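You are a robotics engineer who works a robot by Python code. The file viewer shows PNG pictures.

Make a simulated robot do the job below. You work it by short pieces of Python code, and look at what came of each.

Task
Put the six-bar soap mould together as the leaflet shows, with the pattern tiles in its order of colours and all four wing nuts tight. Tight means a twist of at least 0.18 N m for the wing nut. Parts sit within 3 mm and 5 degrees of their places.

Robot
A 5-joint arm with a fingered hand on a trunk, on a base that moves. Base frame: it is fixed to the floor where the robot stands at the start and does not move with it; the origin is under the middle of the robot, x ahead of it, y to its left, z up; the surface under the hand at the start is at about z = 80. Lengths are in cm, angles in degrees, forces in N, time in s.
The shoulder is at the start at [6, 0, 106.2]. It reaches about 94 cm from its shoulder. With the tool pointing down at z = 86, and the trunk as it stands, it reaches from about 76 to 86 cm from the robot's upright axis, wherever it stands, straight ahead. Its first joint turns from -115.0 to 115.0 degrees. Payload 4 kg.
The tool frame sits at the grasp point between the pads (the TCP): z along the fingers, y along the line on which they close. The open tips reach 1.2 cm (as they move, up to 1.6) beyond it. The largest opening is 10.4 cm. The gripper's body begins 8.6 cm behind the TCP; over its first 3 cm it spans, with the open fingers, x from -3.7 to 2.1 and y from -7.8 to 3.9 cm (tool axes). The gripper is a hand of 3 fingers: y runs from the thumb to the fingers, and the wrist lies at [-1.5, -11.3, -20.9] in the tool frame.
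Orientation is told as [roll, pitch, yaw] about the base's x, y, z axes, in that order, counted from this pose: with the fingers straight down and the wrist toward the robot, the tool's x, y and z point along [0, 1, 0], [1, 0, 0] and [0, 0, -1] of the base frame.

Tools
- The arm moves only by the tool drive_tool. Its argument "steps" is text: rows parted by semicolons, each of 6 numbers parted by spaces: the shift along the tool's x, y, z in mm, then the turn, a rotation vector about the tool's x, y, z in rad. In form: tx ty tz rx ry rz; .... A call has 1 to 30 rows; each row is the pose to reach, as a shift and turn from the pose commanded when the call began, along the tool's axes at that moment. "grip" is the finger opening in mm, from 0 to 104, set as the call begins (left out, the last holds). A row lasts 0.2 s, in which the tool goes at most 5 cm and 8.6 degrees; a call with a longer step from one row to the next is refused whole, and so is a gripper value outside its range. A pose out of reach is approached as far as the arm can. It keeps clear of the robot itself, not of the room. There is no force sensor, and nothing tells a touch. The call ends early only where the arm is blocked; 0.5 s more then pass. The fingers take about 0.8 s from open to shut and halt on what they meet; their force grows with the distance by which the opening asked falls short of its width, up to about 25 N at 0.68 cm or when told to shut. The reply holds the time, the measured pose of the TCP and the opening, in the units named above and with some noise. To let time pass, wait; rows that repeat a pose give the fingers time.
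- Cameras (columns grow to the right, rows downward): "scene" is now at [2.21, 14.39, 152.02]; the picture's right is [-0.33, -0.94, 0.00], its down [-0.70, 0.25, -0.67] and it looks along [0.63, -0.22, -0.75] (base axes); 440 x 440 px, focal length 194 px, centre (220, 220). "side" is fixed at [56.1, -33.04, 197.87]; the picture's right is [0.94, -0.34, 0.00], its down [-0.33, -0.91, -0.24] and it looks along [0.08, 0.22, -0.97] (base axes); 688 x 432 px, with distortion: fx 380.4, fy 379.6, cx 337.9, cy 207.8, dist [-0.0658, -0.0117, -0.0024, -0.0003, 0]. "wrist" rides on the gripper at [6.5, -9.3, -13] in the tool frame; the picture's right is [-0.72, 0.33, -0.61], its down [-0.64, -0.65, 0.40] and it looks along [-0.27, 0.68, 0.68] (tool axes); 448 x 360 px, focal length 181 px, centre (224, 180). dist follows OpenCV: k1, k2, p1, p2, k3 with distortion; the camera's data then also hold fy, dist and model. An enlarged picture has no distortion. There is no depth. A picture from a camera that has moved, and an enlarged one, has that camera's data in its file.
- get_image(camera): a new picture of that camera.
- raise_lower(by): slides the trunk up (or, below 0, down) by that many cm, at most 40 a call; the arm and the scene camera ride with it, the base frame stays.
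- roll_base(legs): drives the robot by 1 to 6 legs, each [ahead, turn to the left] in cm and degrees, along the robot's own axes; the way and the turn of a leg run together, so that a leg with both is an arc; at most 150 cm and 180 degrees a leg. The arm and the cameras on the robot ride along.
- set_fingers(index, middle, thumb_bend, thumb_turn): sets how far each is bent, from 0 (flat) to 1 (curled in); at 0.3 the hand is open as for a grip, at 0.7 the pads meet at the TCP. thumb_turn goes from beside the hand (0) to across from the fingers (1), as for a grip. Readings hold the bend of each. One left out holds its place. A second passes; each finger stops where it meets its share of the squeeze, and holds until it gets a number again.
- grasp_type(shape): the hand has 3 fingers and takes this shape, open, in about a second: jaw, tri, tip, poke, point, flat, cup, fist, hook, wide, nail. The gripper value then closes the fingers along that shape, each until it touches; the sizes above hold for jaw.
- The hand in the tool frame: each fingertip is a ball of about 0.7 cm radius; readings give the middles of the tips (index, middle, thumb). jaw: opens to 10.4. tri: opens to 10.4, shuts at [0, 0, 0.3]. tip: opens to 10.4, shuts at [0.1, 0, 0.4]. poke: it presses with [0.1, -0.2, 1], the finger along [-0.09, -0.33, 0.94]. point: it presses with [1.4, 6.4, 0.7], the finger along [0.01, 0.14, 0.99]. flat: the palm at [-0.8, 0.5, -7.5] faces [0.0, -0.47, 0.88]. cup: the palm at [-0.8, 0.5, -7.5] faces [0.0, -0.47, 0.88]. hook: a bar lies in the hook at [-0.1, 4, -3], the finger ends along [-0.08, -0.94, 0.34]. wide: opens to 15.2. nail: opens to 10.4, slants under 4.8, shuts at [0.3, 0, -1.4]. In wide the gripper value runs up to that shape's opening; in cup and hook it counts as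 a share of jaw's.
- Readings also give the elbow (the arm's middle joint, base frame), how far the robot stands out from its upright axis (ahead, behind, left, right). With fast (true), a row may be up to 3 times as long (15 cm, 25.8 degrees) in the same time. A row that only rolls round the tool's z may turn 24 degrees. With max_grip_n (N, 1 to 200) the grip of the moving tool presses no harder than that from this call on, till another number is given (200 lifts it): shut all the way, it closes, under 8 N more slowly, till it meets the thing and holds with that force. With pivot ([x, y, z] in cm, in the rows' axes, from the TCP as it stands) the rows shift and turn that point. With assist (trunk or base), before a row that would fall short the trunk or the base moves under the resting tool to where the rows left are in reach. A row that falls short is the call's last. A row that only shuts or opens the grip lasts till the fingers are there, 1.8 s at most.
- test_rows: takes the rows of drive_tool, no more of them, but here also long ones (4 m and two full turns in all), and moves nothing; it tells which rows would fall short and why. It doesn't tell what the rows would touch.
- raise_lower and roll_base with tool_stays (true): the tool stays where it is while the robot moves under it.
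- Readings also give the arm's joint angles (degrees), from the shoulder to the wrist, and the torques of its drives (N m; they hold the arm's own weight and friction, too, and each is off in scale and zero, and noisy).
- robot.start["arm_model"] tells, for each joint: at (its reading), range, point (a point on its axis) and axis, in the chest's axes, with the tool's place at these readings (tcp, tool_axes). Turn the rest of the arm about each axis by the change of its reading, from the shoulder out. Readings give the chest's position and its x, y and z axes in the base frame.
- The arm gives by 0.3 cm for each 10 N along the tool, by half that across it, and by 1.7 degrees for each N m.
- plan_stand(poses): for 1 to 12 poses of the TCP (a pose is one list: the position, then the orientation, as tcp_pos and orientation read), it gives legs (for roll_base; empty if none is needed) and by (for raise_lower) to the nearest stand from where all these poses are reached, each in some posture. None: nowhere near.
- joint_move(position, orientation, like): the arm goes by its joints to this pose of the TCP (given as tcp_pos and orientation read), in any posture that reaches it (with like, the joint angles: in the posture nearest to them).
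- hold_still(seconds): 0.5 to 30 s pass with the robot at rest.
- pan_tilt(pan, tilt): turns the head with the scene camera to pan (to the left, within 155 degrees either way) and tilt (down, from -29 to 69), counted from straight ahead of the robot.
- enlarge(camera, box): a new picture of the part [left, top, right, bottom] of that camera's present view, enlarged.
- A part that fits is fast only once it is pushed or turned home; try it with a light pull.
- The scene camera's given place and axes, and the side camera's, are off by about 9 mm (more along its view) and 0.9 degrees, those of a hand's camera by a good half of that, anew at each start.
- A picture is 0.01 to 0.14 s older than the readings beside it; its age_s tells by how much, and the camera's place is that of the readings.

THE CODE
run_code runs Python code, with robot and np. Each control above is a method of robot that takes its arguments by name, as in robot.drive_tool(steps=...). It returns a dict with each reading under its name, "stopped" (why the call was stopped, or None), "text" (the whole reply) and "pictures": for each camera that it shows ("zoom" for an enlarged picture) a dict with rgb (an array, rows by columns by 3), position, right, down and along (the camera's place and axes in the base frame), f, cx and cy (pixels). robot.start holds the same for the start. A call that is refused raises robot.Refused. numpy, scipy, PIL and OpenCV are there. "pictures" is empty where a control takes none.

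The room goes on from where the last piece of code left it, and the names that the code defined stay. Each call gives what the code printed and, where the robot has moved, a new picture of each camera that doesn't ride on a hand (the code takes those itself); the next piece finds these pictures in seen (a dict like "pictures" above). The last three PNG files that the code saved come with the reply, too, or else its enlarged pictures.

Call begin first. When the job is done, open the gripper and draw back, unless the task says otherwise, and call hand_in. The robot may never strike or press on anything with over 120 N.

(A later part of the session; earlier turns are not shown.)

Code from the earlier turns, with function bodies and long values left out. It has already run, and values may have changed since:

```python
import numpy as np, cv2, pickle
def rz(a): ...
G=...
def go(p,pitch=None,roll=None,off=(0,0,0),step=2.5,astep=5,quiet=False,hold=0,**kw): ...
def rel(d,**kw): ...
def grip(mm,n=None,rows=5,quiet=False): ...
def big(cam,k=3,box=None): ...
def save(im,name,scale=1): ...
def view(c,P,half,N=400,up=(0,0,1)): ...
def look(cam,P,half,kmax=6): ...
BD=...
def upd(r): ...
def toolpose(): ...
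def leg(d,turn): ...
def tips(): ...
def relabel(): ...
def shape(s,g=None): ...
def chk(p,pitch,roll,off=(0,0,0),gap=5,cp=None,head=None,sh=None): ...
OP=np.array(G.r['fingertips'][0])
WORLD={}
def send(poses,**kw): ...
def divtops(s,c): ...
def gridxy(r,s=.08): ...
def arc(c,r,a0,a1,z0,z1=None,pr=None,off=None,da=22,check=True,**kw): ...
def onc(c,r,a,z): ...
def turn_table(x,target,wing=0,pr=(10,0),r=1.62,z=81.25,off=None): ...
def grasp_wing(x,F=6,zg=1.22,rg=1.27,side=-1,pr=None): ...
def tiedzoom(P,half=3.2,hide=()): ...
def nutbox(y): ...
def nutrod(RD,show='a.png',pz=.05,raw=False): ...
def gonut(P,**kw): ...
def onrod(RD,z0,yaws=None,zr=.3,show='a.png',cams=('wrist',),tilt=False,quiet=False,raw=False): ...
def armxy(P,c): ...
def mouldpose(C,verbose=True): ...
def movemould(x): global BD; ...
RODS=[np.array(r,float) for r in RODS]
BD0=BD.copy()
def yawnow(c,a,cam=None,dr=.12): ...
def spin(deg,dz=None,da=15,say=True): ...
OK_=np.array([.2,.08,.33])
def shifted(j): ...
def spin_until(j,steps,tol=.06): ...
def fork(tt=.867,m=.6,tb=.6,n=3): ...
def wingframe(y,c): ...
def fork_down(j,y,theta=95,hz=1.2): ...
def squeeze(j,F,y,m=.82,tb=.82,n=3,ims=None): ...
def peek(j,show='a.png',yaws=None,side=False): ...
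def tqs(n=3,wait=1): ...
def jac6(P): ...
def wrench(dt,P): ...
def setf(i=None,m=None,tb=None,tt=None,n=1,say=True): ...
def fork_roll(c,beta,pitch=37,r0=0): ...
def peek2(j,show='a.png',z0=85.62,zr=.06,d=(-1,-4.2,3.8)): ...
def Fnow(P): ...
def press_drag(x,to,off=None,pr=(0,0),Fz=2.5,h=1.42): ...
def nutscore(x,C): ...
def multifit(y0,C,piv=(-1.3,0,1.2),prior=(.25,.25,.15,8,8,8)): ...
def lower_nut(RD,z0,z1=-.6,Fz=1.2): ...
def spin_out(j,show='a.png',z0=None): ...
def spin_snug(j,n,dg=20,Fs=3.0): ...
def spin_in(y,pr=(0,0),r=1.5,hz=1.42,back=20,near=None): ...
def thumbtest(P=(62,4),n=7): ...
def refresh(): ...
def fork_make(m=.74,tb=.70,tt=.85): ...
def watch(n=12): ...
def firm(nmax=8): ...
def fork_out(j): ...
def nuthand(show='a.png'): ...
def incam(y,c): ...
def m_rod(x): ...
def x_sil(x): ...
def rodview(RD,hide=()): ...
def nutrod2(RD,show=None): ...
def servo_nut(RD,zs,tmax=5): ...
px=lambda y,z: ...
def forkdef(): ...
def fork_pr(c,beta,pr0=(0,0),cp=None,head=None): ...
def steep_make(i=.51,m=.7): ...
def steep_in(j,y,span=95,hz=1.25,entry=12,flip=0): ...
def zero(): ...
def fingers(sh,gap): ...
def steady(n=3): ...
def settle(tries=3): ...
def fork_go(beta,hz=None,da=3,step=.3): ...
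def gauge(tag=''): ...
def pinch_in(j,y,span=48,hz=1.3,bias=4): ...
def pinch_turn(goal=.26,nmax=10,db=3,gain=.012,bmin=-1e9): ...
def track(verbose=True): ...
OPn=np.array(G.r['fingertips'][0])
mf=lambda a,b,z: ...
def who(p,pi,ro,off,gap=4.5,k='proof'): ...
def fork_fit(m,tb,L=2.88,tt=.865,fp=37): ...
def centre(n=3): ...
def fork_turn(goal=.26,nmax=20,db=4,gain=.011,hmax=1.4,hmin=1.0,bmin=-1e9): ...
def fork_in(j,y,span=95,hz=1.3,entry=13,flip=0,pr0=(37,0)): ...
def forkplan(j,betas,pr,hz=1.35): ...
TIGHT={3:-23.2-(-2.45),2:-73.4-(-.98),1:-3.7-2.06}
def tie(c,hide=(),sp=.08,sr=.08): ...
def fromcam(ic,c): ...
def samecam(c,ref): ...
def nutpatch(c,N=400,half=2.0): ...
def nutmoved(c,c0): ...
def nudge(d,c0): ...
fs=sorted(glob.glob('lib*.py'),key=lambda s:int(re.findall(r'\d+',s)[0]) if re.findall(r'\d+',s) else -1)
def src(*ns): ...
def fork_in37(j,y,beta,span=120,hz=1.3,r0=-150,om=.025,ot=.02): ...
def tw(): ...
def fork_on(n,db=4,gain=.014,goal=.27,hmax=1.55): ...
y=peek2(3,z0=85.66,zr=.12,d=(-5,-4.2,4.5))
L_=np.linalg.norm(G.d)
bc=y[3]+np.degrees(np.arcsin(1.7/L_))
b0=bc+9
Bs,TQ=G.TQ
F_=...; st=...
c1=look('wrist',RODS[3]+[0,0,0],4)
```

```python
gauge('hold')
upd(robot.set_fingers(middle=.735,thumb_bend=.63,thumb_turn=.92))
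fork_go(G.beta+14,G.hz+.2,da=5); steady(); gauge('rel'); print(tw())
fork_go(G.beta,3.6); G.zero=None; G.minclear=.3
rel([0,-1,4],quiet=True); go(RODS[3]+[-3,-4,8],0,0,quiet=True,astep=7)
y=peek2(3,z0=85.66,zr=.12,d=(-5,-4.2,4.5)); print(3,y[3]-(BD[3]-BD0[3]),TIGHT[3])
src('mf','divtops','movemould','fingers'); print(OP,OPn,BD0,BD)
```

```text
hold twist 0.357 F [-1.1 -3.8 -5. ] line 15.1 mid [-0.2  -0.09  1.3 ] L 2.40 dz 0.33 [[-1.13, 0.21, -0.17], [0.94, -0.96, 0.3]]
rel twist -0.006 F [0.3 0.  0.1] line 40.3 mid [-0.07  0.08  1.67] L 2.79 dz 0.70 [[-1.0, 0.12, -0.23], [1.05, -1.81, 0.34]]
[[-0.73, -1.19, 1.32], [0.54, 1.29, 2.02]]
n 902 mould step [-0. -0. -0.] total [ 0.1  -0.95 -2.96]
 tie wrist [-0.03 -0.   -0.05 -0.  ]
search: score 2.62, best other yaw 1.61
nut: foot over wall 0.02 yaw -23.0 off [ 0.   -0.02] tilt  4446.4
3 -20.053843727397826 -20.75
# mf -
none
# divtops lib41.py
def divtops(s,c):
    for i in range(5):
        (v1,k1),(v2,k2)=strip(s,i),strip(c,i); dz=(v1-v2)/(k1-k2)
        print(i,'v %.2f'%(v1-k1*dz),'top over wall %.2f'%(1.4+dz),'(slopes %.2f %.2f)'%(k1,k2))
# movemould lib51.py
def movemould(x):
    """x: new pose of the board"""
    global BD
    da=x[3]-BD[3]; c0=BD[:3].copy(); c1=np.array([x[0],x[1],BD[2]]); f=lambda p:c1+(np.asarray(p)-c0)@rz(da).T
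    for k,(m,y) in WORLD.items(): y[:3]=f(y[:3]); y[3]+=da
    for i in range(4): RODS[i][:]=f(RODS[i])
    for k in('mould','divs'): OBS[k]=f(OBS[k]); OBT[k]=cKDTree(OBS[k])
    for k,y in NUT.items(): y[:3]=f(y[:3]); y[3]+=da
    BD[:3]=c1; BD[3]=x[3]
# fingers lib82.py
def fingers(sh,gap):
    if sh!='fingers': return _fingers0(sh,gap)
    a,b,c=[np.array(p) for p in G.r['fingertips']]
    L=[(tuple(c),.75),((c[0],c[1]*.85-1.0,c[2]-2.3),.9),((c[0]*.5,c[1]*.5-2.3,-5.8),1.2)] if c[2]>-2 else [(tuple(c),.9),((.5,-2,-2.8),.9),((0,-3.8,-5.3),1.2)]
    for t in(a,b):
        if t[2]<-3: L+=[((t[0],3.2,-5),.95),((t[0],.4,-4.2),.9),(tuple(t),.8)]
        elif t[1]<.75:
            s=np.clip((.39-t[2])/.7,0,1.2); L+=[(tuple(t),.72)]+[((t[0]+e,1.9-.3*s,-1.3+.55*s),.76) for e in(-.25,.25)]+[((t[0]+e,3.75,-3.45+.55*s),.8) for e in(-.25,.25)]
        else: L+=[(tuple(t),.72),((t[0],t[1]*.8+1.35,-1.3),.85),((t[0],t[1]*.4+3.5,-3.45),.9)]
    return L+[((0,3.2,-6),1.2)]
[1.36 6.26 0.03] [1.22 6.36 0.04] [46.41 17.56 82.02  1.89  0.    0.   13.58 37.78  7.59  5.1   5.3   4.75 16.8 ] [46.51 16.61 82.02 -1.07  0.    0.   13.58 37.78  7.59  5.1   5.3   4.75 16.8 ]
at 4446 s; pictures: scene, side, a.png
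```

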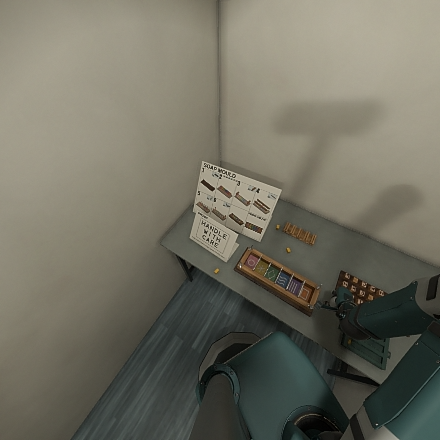

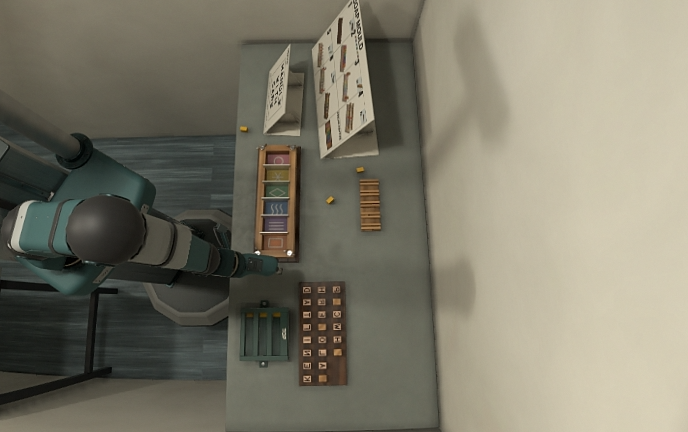

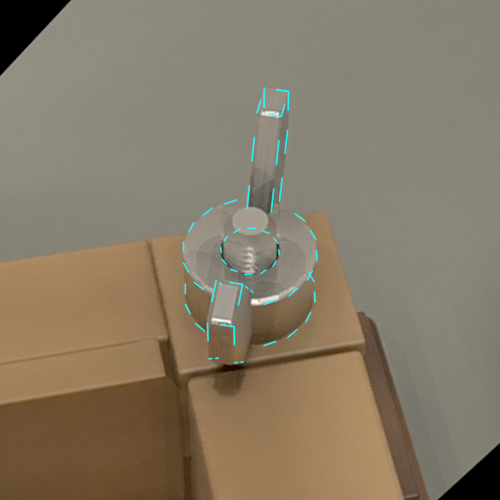

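```python
go(RODS[3]+[-2,-4,9],10,0,quiet=True); shape('point'); print(G.r['fingertips'])
print([l for f in fs for l in open(f).read().split('\n') if 'mf=' in l or 'def mf' in l])
print(mf(0,0,85), mf(5,10,85))
print(fingers('point',0))
for k,(m_,y_) in WORLD.items():
    print(k,np.round((y_[:3]-BD[:3])@rz(BD[3]),2),np.round(y_[3]-BD[3],1),np.round(y_[6:],2))
```

```text
[[1.34, 6.55, -0.18], [-1.04, -0.72, -5.52], [1.89, 3.34, -2.64]]
[]
[46.51 16.61 85.  ] [51.7  26.51 85.  ]
[((1.4, 6.4, 0), 0.75), ((1.3, 6.1, -2), 0.9), ((1.2, 5.4, -4.3), 0.95), ((1.1, 4.3, -6.3), 1), ((-1, 3.2, -3.4), 0.95), ((-1, 0.4, -3.4), 0.9), ((-1, -0.4, -4.8), 0.8), ((1, 0, -3.8), 0.9), ((0.5, -2, -2.8), 0.9), ((0, -3.8, -5.3), 1.2)]
pink [-0.09 13.29  0.8 ] 0.8 [7.27 4.76 0.8 ]
yellow [-0.08  8.03  0.8 ] 0.2 [7.27 4.76 0.8 ]
green [-0.09  2.69  0.8 ] 0.1 [7.27 4.76 0.8 ]
blue [-0.04 -2.68  0.8 ] 0.6 [7.27 4.76 0.8 ]
purple [ 0.03 -7.92  0.8 ] 0.3 [7.27 4.76 0.8 ]
orange [  0.08 -13.27   0.8 ] 0.1 [7.27 4.76 0.8 ]
endR [  0.06 -16.8    3.6 ] -90.6 [ 2.   11.6   3.6   2.09  1.8 ]
endL [ 0.02 16.77  3.6 ] 90.0 [ 2.   11.6   3.6   2.09  1.8 ]
far [ 4.78 -0.02  3.6 ] 0.1 [ 2.   35.6   3.6   2.1   1.8   0.38  0.51  5.3 ]
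near [-4.73 -0.    3.6 ] -179.7 [ 2.   35.6   3.6   2.1   1.8   0.38  0.51  5.3 ]
div0 [ 0.07 10.59  5.  ] -0.1 [8.34 0.29 5.  ]
div1 [0.09 5.29 5.  ] -0.1 [8.34 0.29 5.  ]
div2 [ 0.11 -0.01  5.  ] -0.1 [8.34 0.29 5.  ]
div3 [ 0.13 -5.31  5.  ] -0.1 [8.34 0.29 5.  ]
div4 [  0.14 -10.61   5.  ] -0.1 [8.34 0.29 5.  ]
at 4449 s; pictures: scene, side
```

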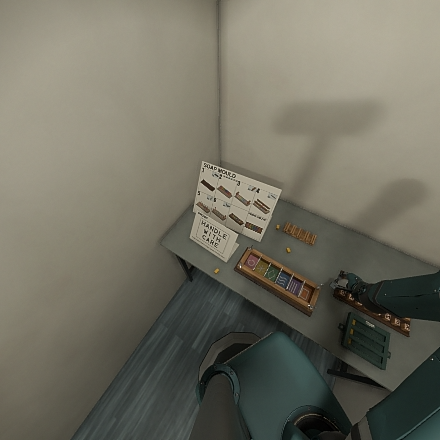

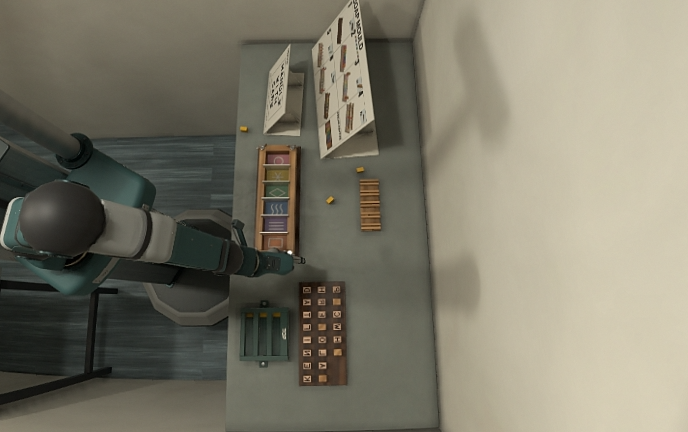

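```python
shape('jaw'); shape('point'); send([G.cmd]*3); print(G.r['fingertips'])
for nm,(a_,b_) in dict(end=(0,-19.3),leftfar=(7.3,13.3),rightnear=(-7.3,-13.3),rightin=(2.4,-13.3)).items():
    for pi_ in (10,20):
        print(nm,pi_,end=' '); chk(mf(a_,b_,84.9),pi_,0,OPn)
    print('  high',end=' '); chk(mf(a_,b_,90),15,0,OPn)
```

```text
[[1.24, 5.85, 0.3], [-0.97, -0.73, -5.71], [1.76, 3.09, -2.78]]
end 10 q [-23.   55.7 135.6 -38.3   0. ] ok az -7.2 {'mould': 2.8}
end 20 q [-23.   51.6 130.8 -19.4   0. ] ok az -7.2 {'mould': 3.0}
  high q [-23.   43.  138.1 -23.1   0. ] ok az -7.2 {'mould': 5.2}
leftfar 10 q [-59.2  59.4 106.6 -13.1   0. ] ok az 29.1 {'mould': 0.8, 'divs': 1.7}
leftfar 20 q [-59.2  59.2  99.1   4.6   0. ] ok az 29.1 {'mould': 0.9, 'divs': 2.4}
  high q [-59.2  51.3 107.   -0.3   0. ] ok az 29.1 {'mould': 3.9, 'divs': 4.3}
rightnear 10 q [-32.   58.8 145.5 -51.3   0. ] ok az 1.8 {'mould': 0.9, 'divs': 3.1}
rightnear 20 q [-32.   52.2 141.9 -31.1   0. ] ok az 1.8 {'mould': 0.9, 'divs': 2.8}
  high q [-32.   43.3 149.3 -34.6   0. ] LIMIT az 1.8 {'mould': 3.9, 'divs': 4.2}
rightin 10 q [-31.3  55.4 131.6 -34.    0. ] ok az 1.2 {'mould': 0.7, 'divs': 1.6}
rightin 20 q [-31.3  52.1 126.4 -15.5   0. ] ok az 1.2 {'mould': 0.7, 'divs': 1.5}
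  high q [-31.3  43.7 133.6 -19.3   0. ] ok az 1.2 {'mould': 3.8, 'divs': 3.1}
at 4452 s; pictures: scene, side
```

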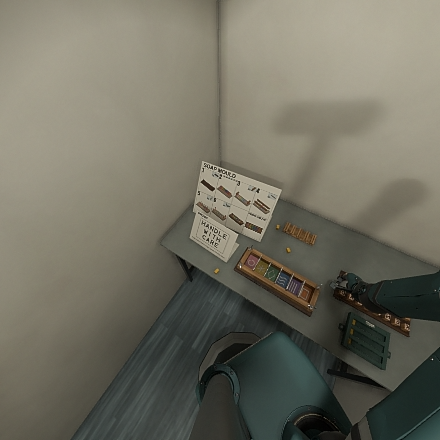

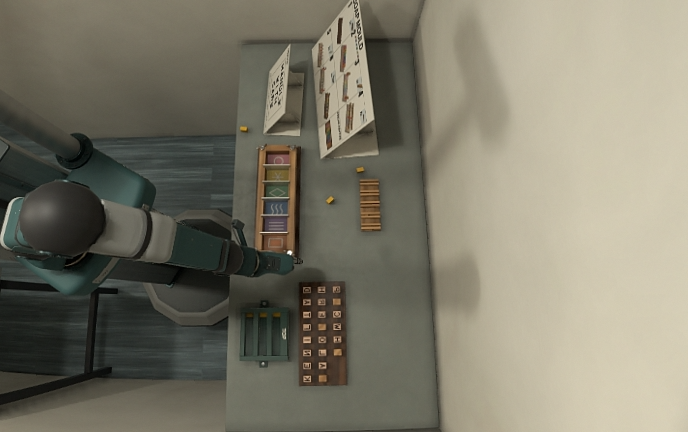

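```python
shape('jaw'); shape('poke'); send([G.cmd]*3); print(G.r['fingertips'],OK_)
for nm,(a_,b_) in dict(end=(0,-19.3),leftfar=(7.3,13.3),rightnear=(-7.3,-13.3)).items():
    print(nm,end=' '); chk(mf(a_,b_,84.9),0,0,OK_)
    print('  high',end=' '); chk(mf(a_,b_,89.5),0,0,OK_)
open('lib96.py','w').write('''
def mtotal(): return np.round(np.r_[BD[:2]-BD0[:2],BD[3]-BD0[3]],2)
def shove(a,b,da,db,dist,guess,z=84.9,pitch=0):
    """ball centre touches at (a,b) of the mould; pushes along (da,db)"""
    G.minclear=.3; p0=mf(a-.8*da,b-.8*db,z); p1=mf(a+dist*da,b+dist*db,z); p2=mf(a+(dist-.8)*da,b+(dist-.8)*db,z)
    go(p0+[0,0,5],pitch,0,OK_,quiet=True); relabel(); G.minclear=-.1; go(p0,pitch,0,OK_,quiet=True,step=.8); t0=tqs()
    G.minclear=-2; go(p1,pitch,0,OK_,quiet=True,step=.15); F=wrench(tqs()-t0,p1)[0]; print('F',np.round(F,1),'lag',np.round(tips()[0]-p1,2))
    go(p2,pitch,0,OK_,quiet=True,step=.4); go(p2+[0,0,5],pitch,0,OK_,quiet=True,step=1); G.minclear=.3; track(guess=guess)
''')
exec(open('lib96.py').read())
shove(0,-18.52,0,1,.95,(0,.8,0))
```

```text
[[0.21, -0.02, 0.32], [-0.83, -0.33, -4.67], [0.63, -0.33, -4.03]] [0.2  0.08 0.33]
end q [-24.5  60.1 129.1 -46.3   0. ] ok az -5.7 {'mould': 1.1}
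  high q [-24.5  51.3 134.  -42.3   0. ] ok az -5.7 {'mould': 3.3}
leftfar q [-60.3  64.8  99.2 -20.9   0. ] ok az 30.1 {'leaflet': 4.7, 'mould': 1.5, 'divs': 1.4}
  high q [-60.3  57.7 103.4 -18.1   0. ] ok az 30.1 {'mould': 4.9, 'divs': 5.1}
rightnear q [-33.7  62.4 139.2 -58.6   0. ] ok az 3.5 {'mould': -0.1, 'divs': 1.3}
  high q [-33.7  52.7 144.7 -54.4   0. ] ok az 3.5 {'mould': 3.1, 'divs': 2.5}
F [-0.7  7.1  0. ] lag [ 0.12 -0.25 -0.05]
n 864 mould step [ 0.    0.41 -0.  ] total [ 0.1  -0.54 -2.96]
at 4467 s; pictures: scene, side, 8969_zoom.png, 8970_zoom.png, 8971_zoom.png
```

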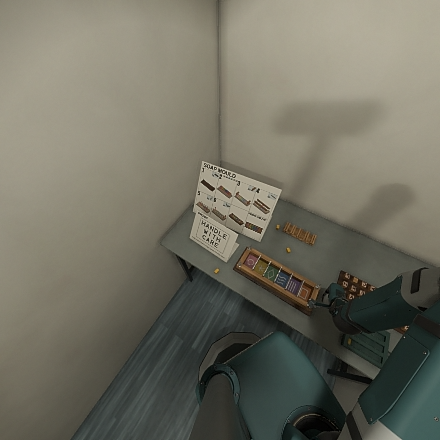

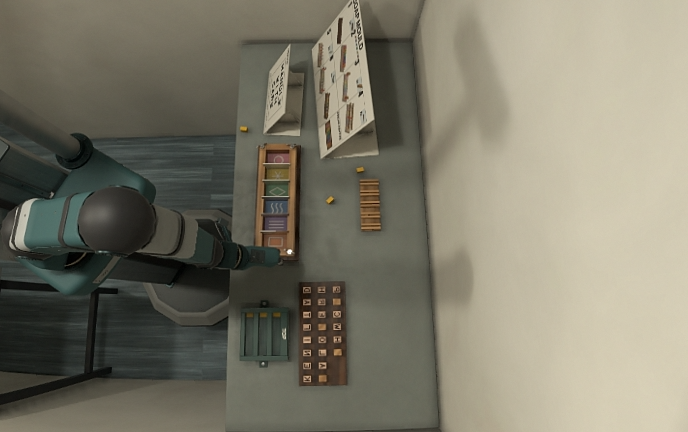

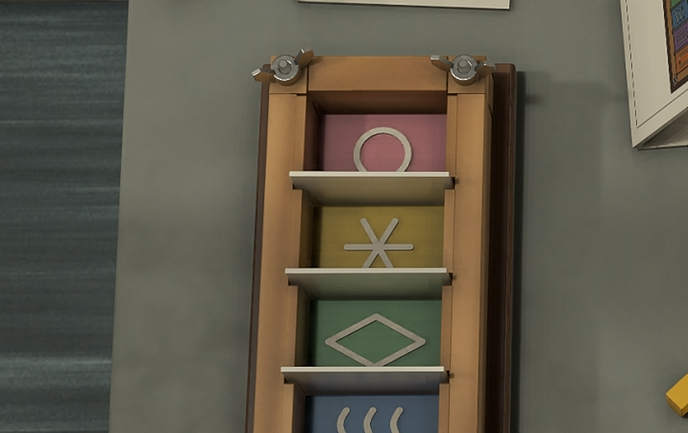

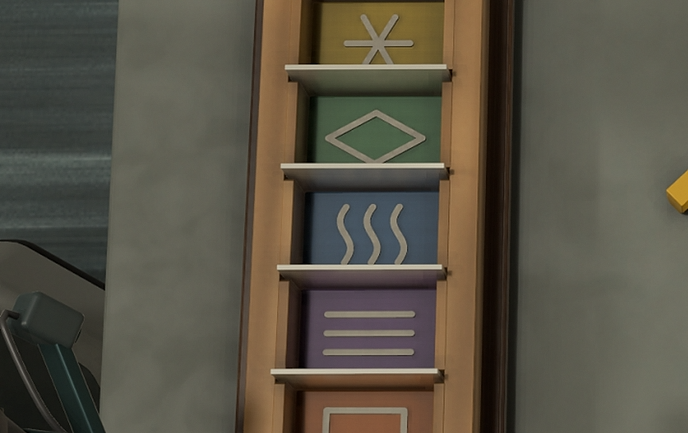

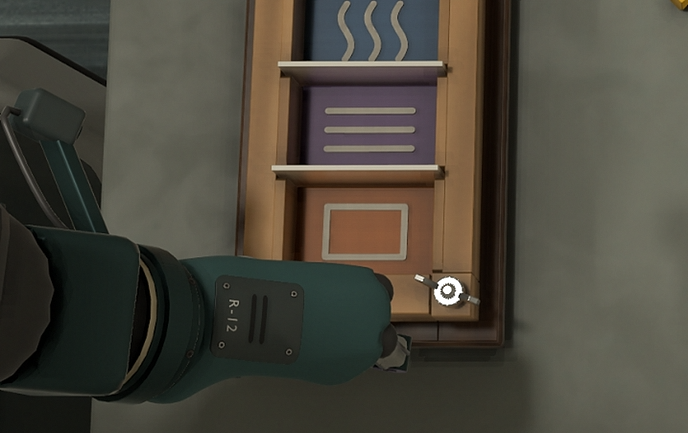

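```python
shove(0,-18.52,0,1,1.06,(0,.5,0))
go(mf(0,-18,94),0,0,OK_,quiet=True); go(mf(7,11,94),0,0,OK_,quiet=True)
shove(6.5,12.5,-1,0,1.0,(-.3,0,1.6))
save(look('side',mf(0,0,84),22)['rgb'],'a.png')
```

```text
F [-1.   5.6  0.1] lag [ 0.06 -0.05  0.04]
n 859 mould step [0.01 0.71 0.05] total [ 0.12  0.16 -2.91]
F [-6.  -2.6  2.1] lag [ 0.13  0.14 -0.04]
n 757 mould step [-0.33 -0.02  1.39] total [-0.21  0.15 -1.52]
at 4492 s; pictures: scene, side, a.png
```

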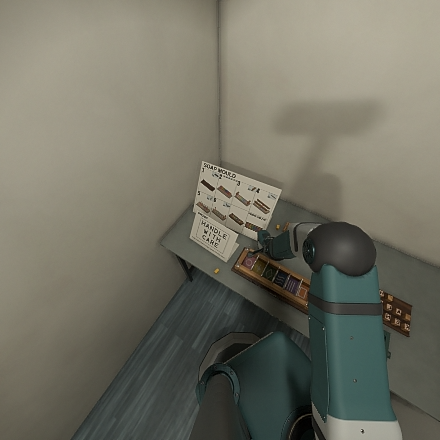

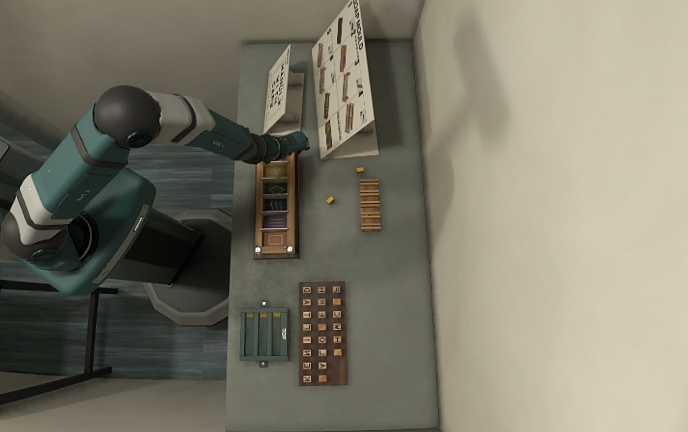

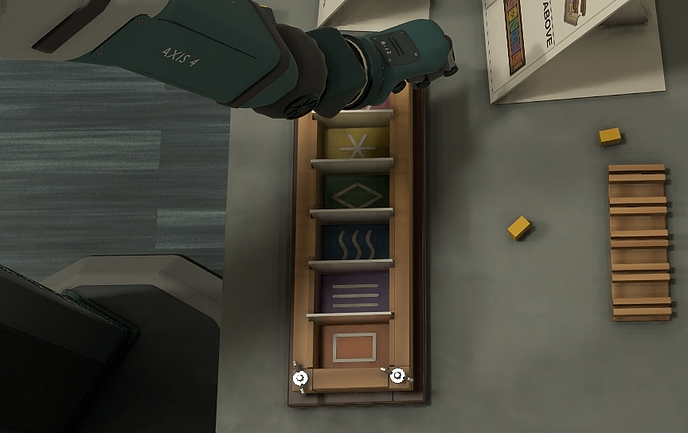

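```python
go(mf(7,11,94),0,0,OK_,quiet=True); go(mf(-4,-10,93),0,0,OK_,quiet=True); track()
for a_ in (-7.4,-6.8,-6.45): chk(mf(a_,-12.8,85.2),4,0,OK_)
chk(mf(-7.4,-12.8,90.2),4,0,OK_)
shove(-6.6,-12.8,1,0,.8,(.25,0,1.2),z=85.2,pitch=4)
go(mf(-2,-22,96),0,0,OK_,quiet=True); track()
save(look('side',mf(0,0,84),22)['rgb'],'a.png')
```

```text
n 866 mould step [-0.   -0.01 -0.05] total [-0.21  0.14 -1.57]
q [-36.1  59.4 138.4 -50.9   0. ] ok az 5.9 {'mould': -0.1, 'divs': 0.7}
q [-36.   59.2 137.6 -49.8   0. ] ok az 5.8 {'mould': -0.2, 'divs': 0.7}
q [-35.9  59.1 137.1 -49.2   0. ] ok az 5.7 {'mould': -0.1, 'divs': 0.7}
q [-36.1  48.8 144.  -45.8   0. ] ok az 5.9 {'mould': 3.6, 'divs': 2.6}
F [ 12.6   0.8 -11.6] lag [-0.54 -0.13  0.24]
n 898 mould step [0.15 0.   0.49] total [-0.07  0.15 -1.09]
n 923 mould step [ 0.   -0.    0.03] total [-0.06  0.15 -1.05]
at 4509 s; pictures: scene, side, a.png
```

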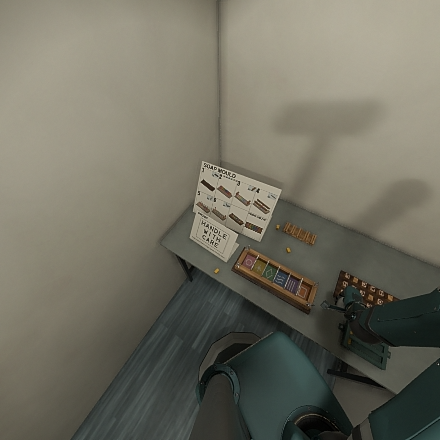

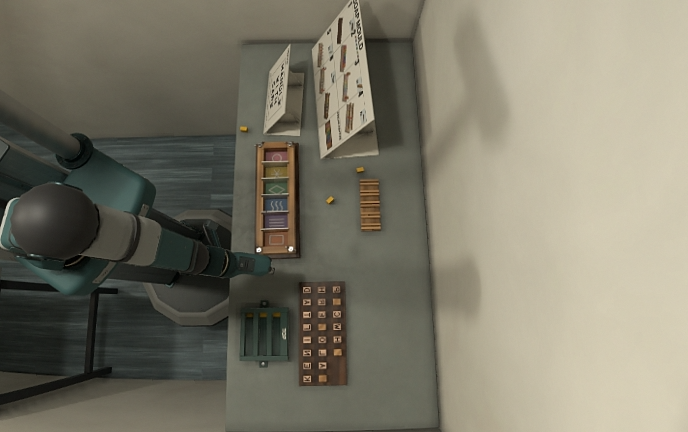

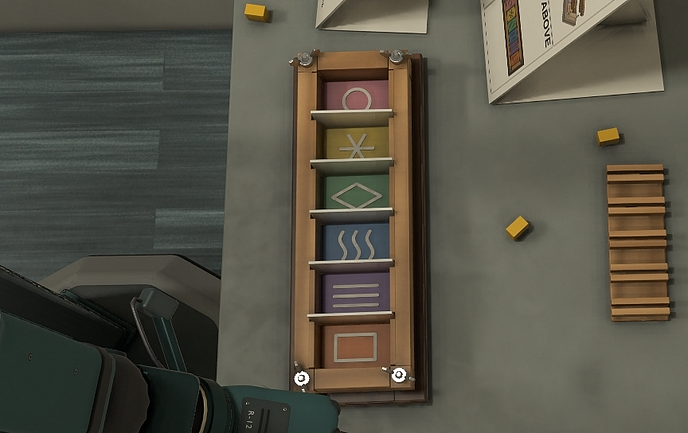

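```python
go([48,-12,104],0,0,quiet=True)
src('strip','look','big','view')
c=look('scene',np.array([68,47,93.]),22); save(c['rgb'],'a.png')
c=look('scene',mf(0,0,84),21); save(c['rgb'],'b.png')
```

```text
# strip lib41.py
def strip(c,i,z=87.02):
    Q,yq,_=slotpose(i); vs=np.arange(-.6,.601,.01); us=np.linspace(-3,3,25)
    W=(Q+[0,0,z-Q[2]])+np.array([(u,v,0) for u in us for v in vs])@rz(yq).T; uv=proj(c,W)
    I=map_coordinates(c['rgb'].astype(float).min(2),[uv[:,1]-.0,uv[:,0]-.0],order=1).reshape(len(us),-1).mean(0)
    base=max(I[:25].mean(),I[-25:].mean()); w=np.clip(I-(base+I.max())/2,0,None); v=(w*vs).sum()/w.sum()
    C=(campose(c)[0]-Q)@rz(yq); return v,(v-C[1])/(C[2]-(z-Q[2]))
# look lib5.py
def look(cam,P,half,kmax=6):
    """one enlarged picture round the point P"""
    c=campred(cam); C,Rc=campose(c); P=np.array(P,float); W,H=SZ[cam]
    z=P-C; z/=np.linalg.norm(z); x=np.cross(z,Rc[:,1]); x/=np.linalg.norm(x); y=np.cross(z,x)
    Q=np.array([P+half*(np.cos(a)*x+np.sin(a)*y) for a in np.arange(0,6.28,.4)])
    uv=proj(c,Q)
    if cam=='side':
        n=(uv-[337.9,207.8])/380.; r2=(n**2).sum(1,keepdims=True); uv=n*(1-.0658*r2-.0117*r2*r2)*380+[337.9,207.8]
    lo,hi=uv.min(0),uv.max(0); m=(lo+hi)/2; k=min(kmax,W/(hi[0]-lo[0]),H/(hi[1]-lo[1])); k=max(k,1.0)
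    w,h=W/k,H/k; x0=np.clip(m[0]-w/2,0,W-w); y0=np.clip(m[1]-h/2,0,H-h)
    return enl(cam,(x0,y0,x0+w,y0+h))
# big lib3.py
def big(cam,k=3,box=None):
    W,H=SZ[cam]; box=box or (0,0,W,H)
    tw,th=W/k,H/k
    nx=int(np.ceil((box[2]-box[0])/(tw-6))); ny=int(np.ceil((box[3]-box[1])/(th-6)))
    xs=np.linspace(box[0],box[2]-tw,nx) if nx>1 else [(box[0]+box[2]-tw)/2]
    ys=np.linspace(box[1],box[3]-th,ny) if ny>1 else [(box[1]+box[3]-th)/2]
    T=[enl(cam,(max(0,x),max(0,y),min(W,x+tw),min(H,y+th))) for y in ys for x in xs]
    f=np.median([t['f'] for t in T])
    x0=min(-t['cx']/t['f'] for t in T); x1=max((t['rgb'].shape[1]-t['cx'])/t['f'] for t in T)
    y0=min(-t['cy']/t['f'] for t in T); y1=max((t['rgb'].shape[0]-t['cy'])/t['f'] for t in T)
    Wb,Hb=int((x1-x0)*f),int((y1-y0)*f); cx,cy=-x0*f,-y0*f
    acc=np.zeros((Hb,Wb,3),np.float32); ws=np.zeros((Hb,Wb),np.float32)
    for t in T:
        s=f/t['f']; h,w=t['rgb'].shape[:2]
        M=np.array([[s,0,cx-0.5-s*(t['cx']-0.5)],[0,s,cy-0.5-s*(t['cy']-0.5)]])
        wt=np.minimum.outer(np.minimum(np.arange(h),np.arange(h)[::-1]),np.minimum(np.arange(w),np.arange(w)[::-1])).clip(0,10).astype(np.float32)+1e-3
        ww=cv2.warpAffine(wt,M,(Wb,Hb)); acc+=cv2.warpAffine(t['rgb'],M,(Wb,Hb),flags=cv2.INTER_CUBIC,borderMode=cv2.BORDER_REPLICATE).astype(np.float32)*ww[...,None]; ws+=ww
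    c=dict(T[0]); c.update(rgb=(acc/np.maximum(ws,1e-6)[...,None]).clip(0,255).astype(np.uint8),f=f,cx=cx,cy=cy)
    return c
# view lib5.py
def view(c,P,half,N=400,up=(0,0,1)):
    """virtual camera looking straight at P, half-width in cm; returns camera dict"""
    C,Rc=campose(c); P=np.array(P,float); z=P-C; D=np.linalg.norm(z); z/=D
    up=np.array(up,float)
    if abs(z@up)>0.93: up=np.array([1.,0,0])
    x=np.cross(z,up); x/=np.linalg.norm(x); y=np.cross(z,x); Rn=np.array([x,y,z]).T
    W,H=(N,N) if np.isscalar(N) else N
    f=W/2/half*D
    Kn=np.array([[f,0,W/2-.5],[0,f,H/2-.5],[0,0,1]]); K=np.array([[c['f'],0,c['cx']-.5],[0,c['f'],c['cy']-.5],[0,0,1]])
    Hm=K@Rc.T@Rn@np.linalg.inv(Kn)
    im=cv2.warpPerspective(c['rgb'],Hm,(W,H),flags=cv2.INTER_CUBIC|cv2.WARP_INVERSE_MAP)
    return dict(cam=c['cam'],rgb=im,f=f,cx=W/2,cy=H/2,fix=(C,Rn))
at 4510 s; pictures: scene, side, a.png, b.png
```

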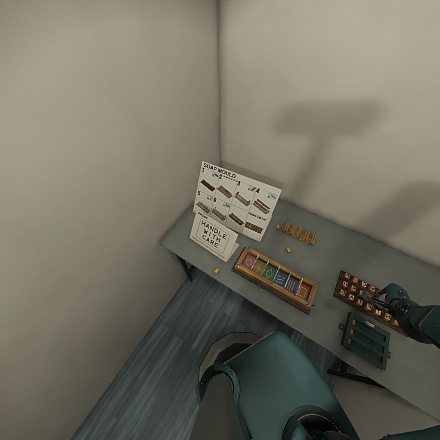

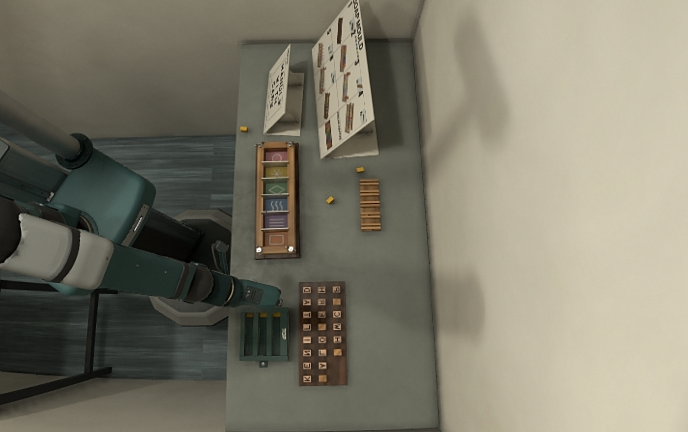

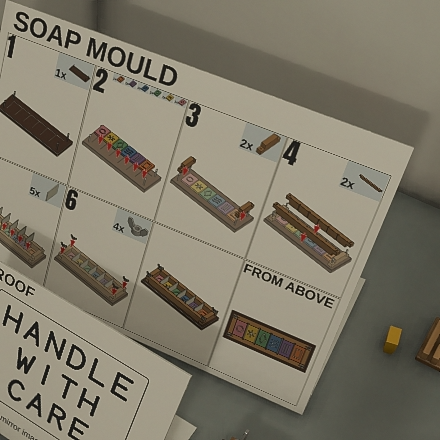

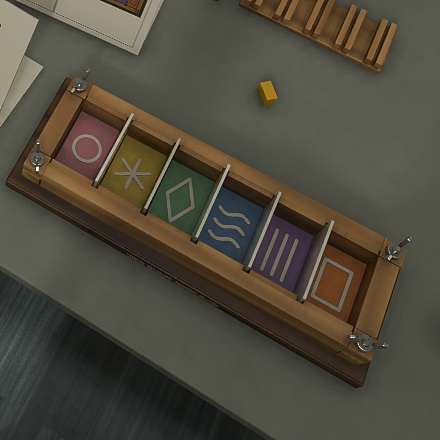

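```python
cl=look('scene',np.array([63.5,38,84.5]),7); 
cm=big('scene',6,(228,240,325,320)); sm=big('side',6,(235,135,310,275))
try:
    divtops(sm,cm)
except Exception as e: print('divtops',e)
v1=view(cl,np.array([63.3,37.5,85.2]),7.5,N=(700,420))['rgb']; v2=view(cm,mf(0,0,84.5),21,N=(700,420),up=(1,0,.3))['rgb']
save(np.vstack([v1,v2]),'a.png')
s0=robot.start['pictures']['side']['rgb']; s1=robot.get_image(camera='side')['pictures']['side']['rgb']
save(np.hstack([cv2.resize(s0[:,215:450],None,fx=2,fy=2,interpolation=cv2.INTER_CUBIC),cv2.resize(s1[:,215:450],None,fx=2,fy=2,interpolation=cv2.INTER_CUBIC)]),'b.png')
```

```text
0 v 0.09 top over wall 1.19 (slopes 0.38 0.04)
1 v 0.11 top over wall 1.18 (slopes 0.33 -0.02)
2 v 0.10 top over wall 1.22 (slopes 0.28 -0.08)
3 v 0.09 top over wall 1.19 (slopes 0.24 -0.14)
4 v 0.06 top over wall 1.20 (slopes 0.19 -0.20)
at 4510 s; pictures: a.png, b.png
```

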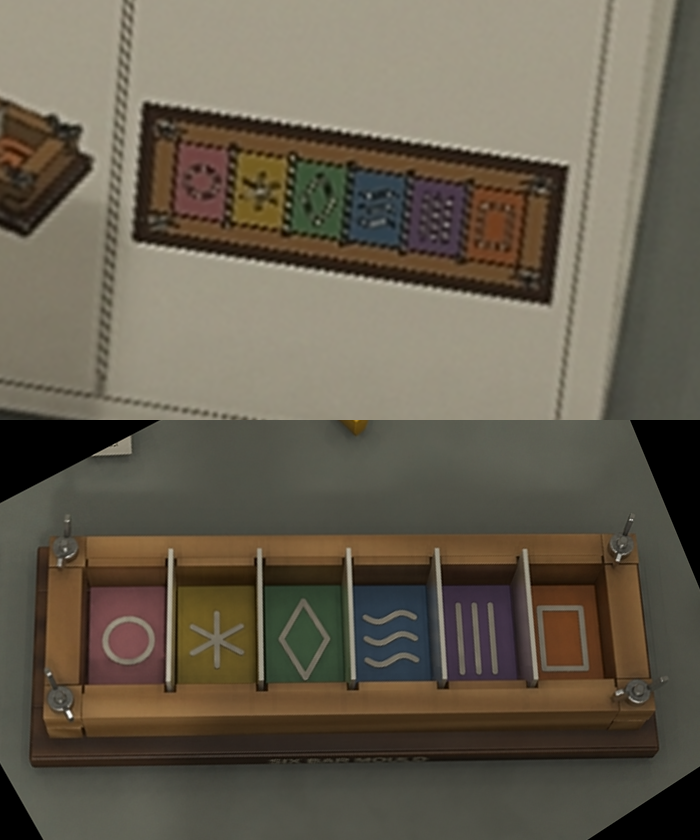

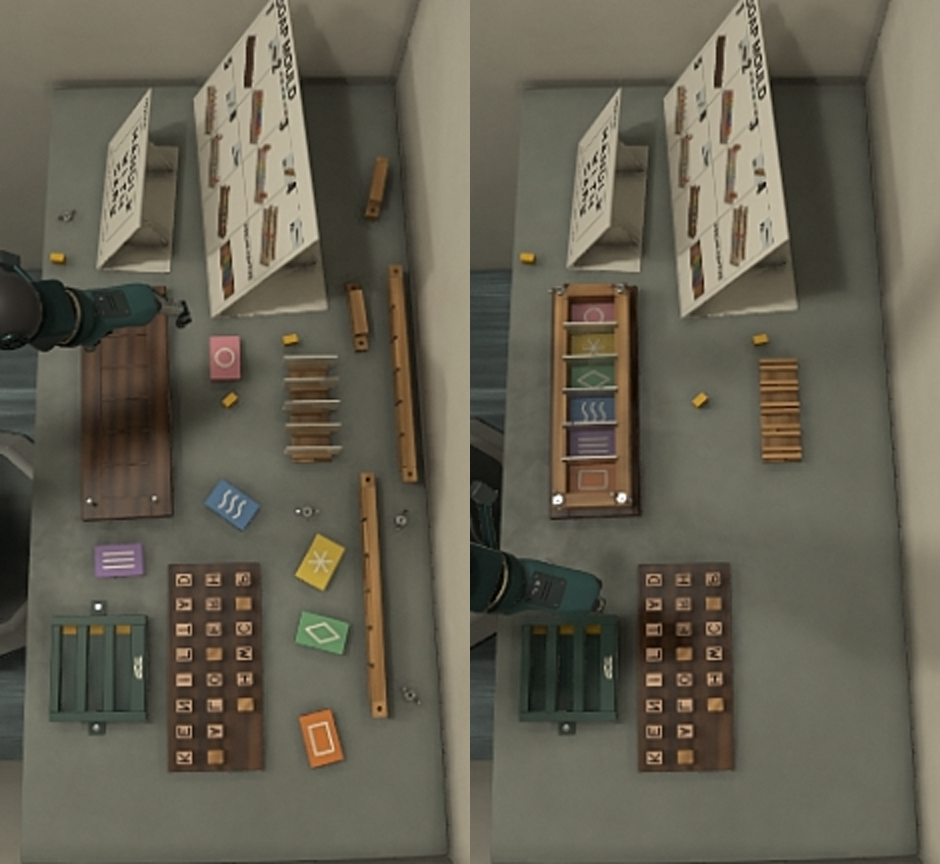

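```python
shape('jaw'); grip(100,quiet=True)
go([50,-14,116],0,0,quiet=True)
leg(-14,0); robot.hold_still(seconds=3)
track()
c=look('side',mf(0,0,84),21); save(c['rgb'],'a.png')
c=look('scene',mf(0,0,84),21); save(c['rgb'],'b.png')
print(G.r['finger_gap'],toolpose()[0])
```

```text
n 921 mould step [ 0.    0.   -0.01] total [-0.06  0.15 -1.06]
9.4 [ 38.07  -6.86 116.09]
at 4523 s; pictures: scene, side, a.png, b.png
```

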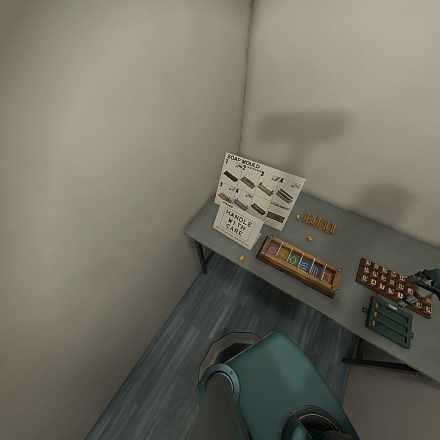

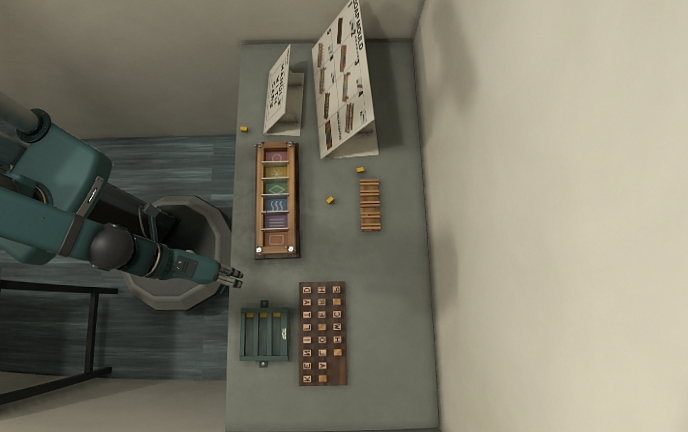

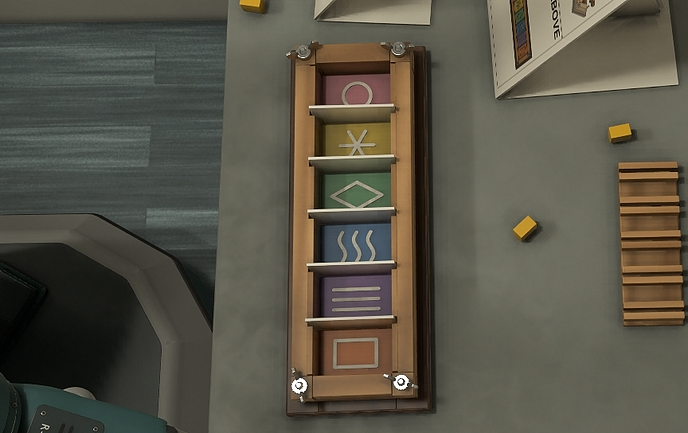

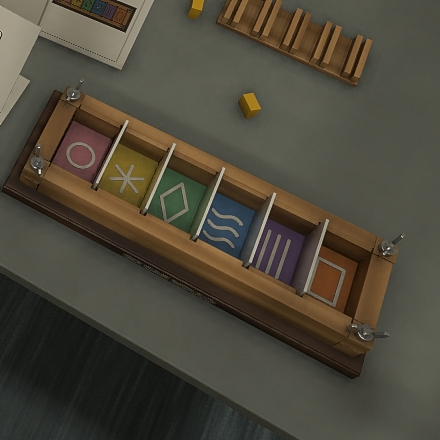

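Request:
hand_in()

```text
Handed in.
```

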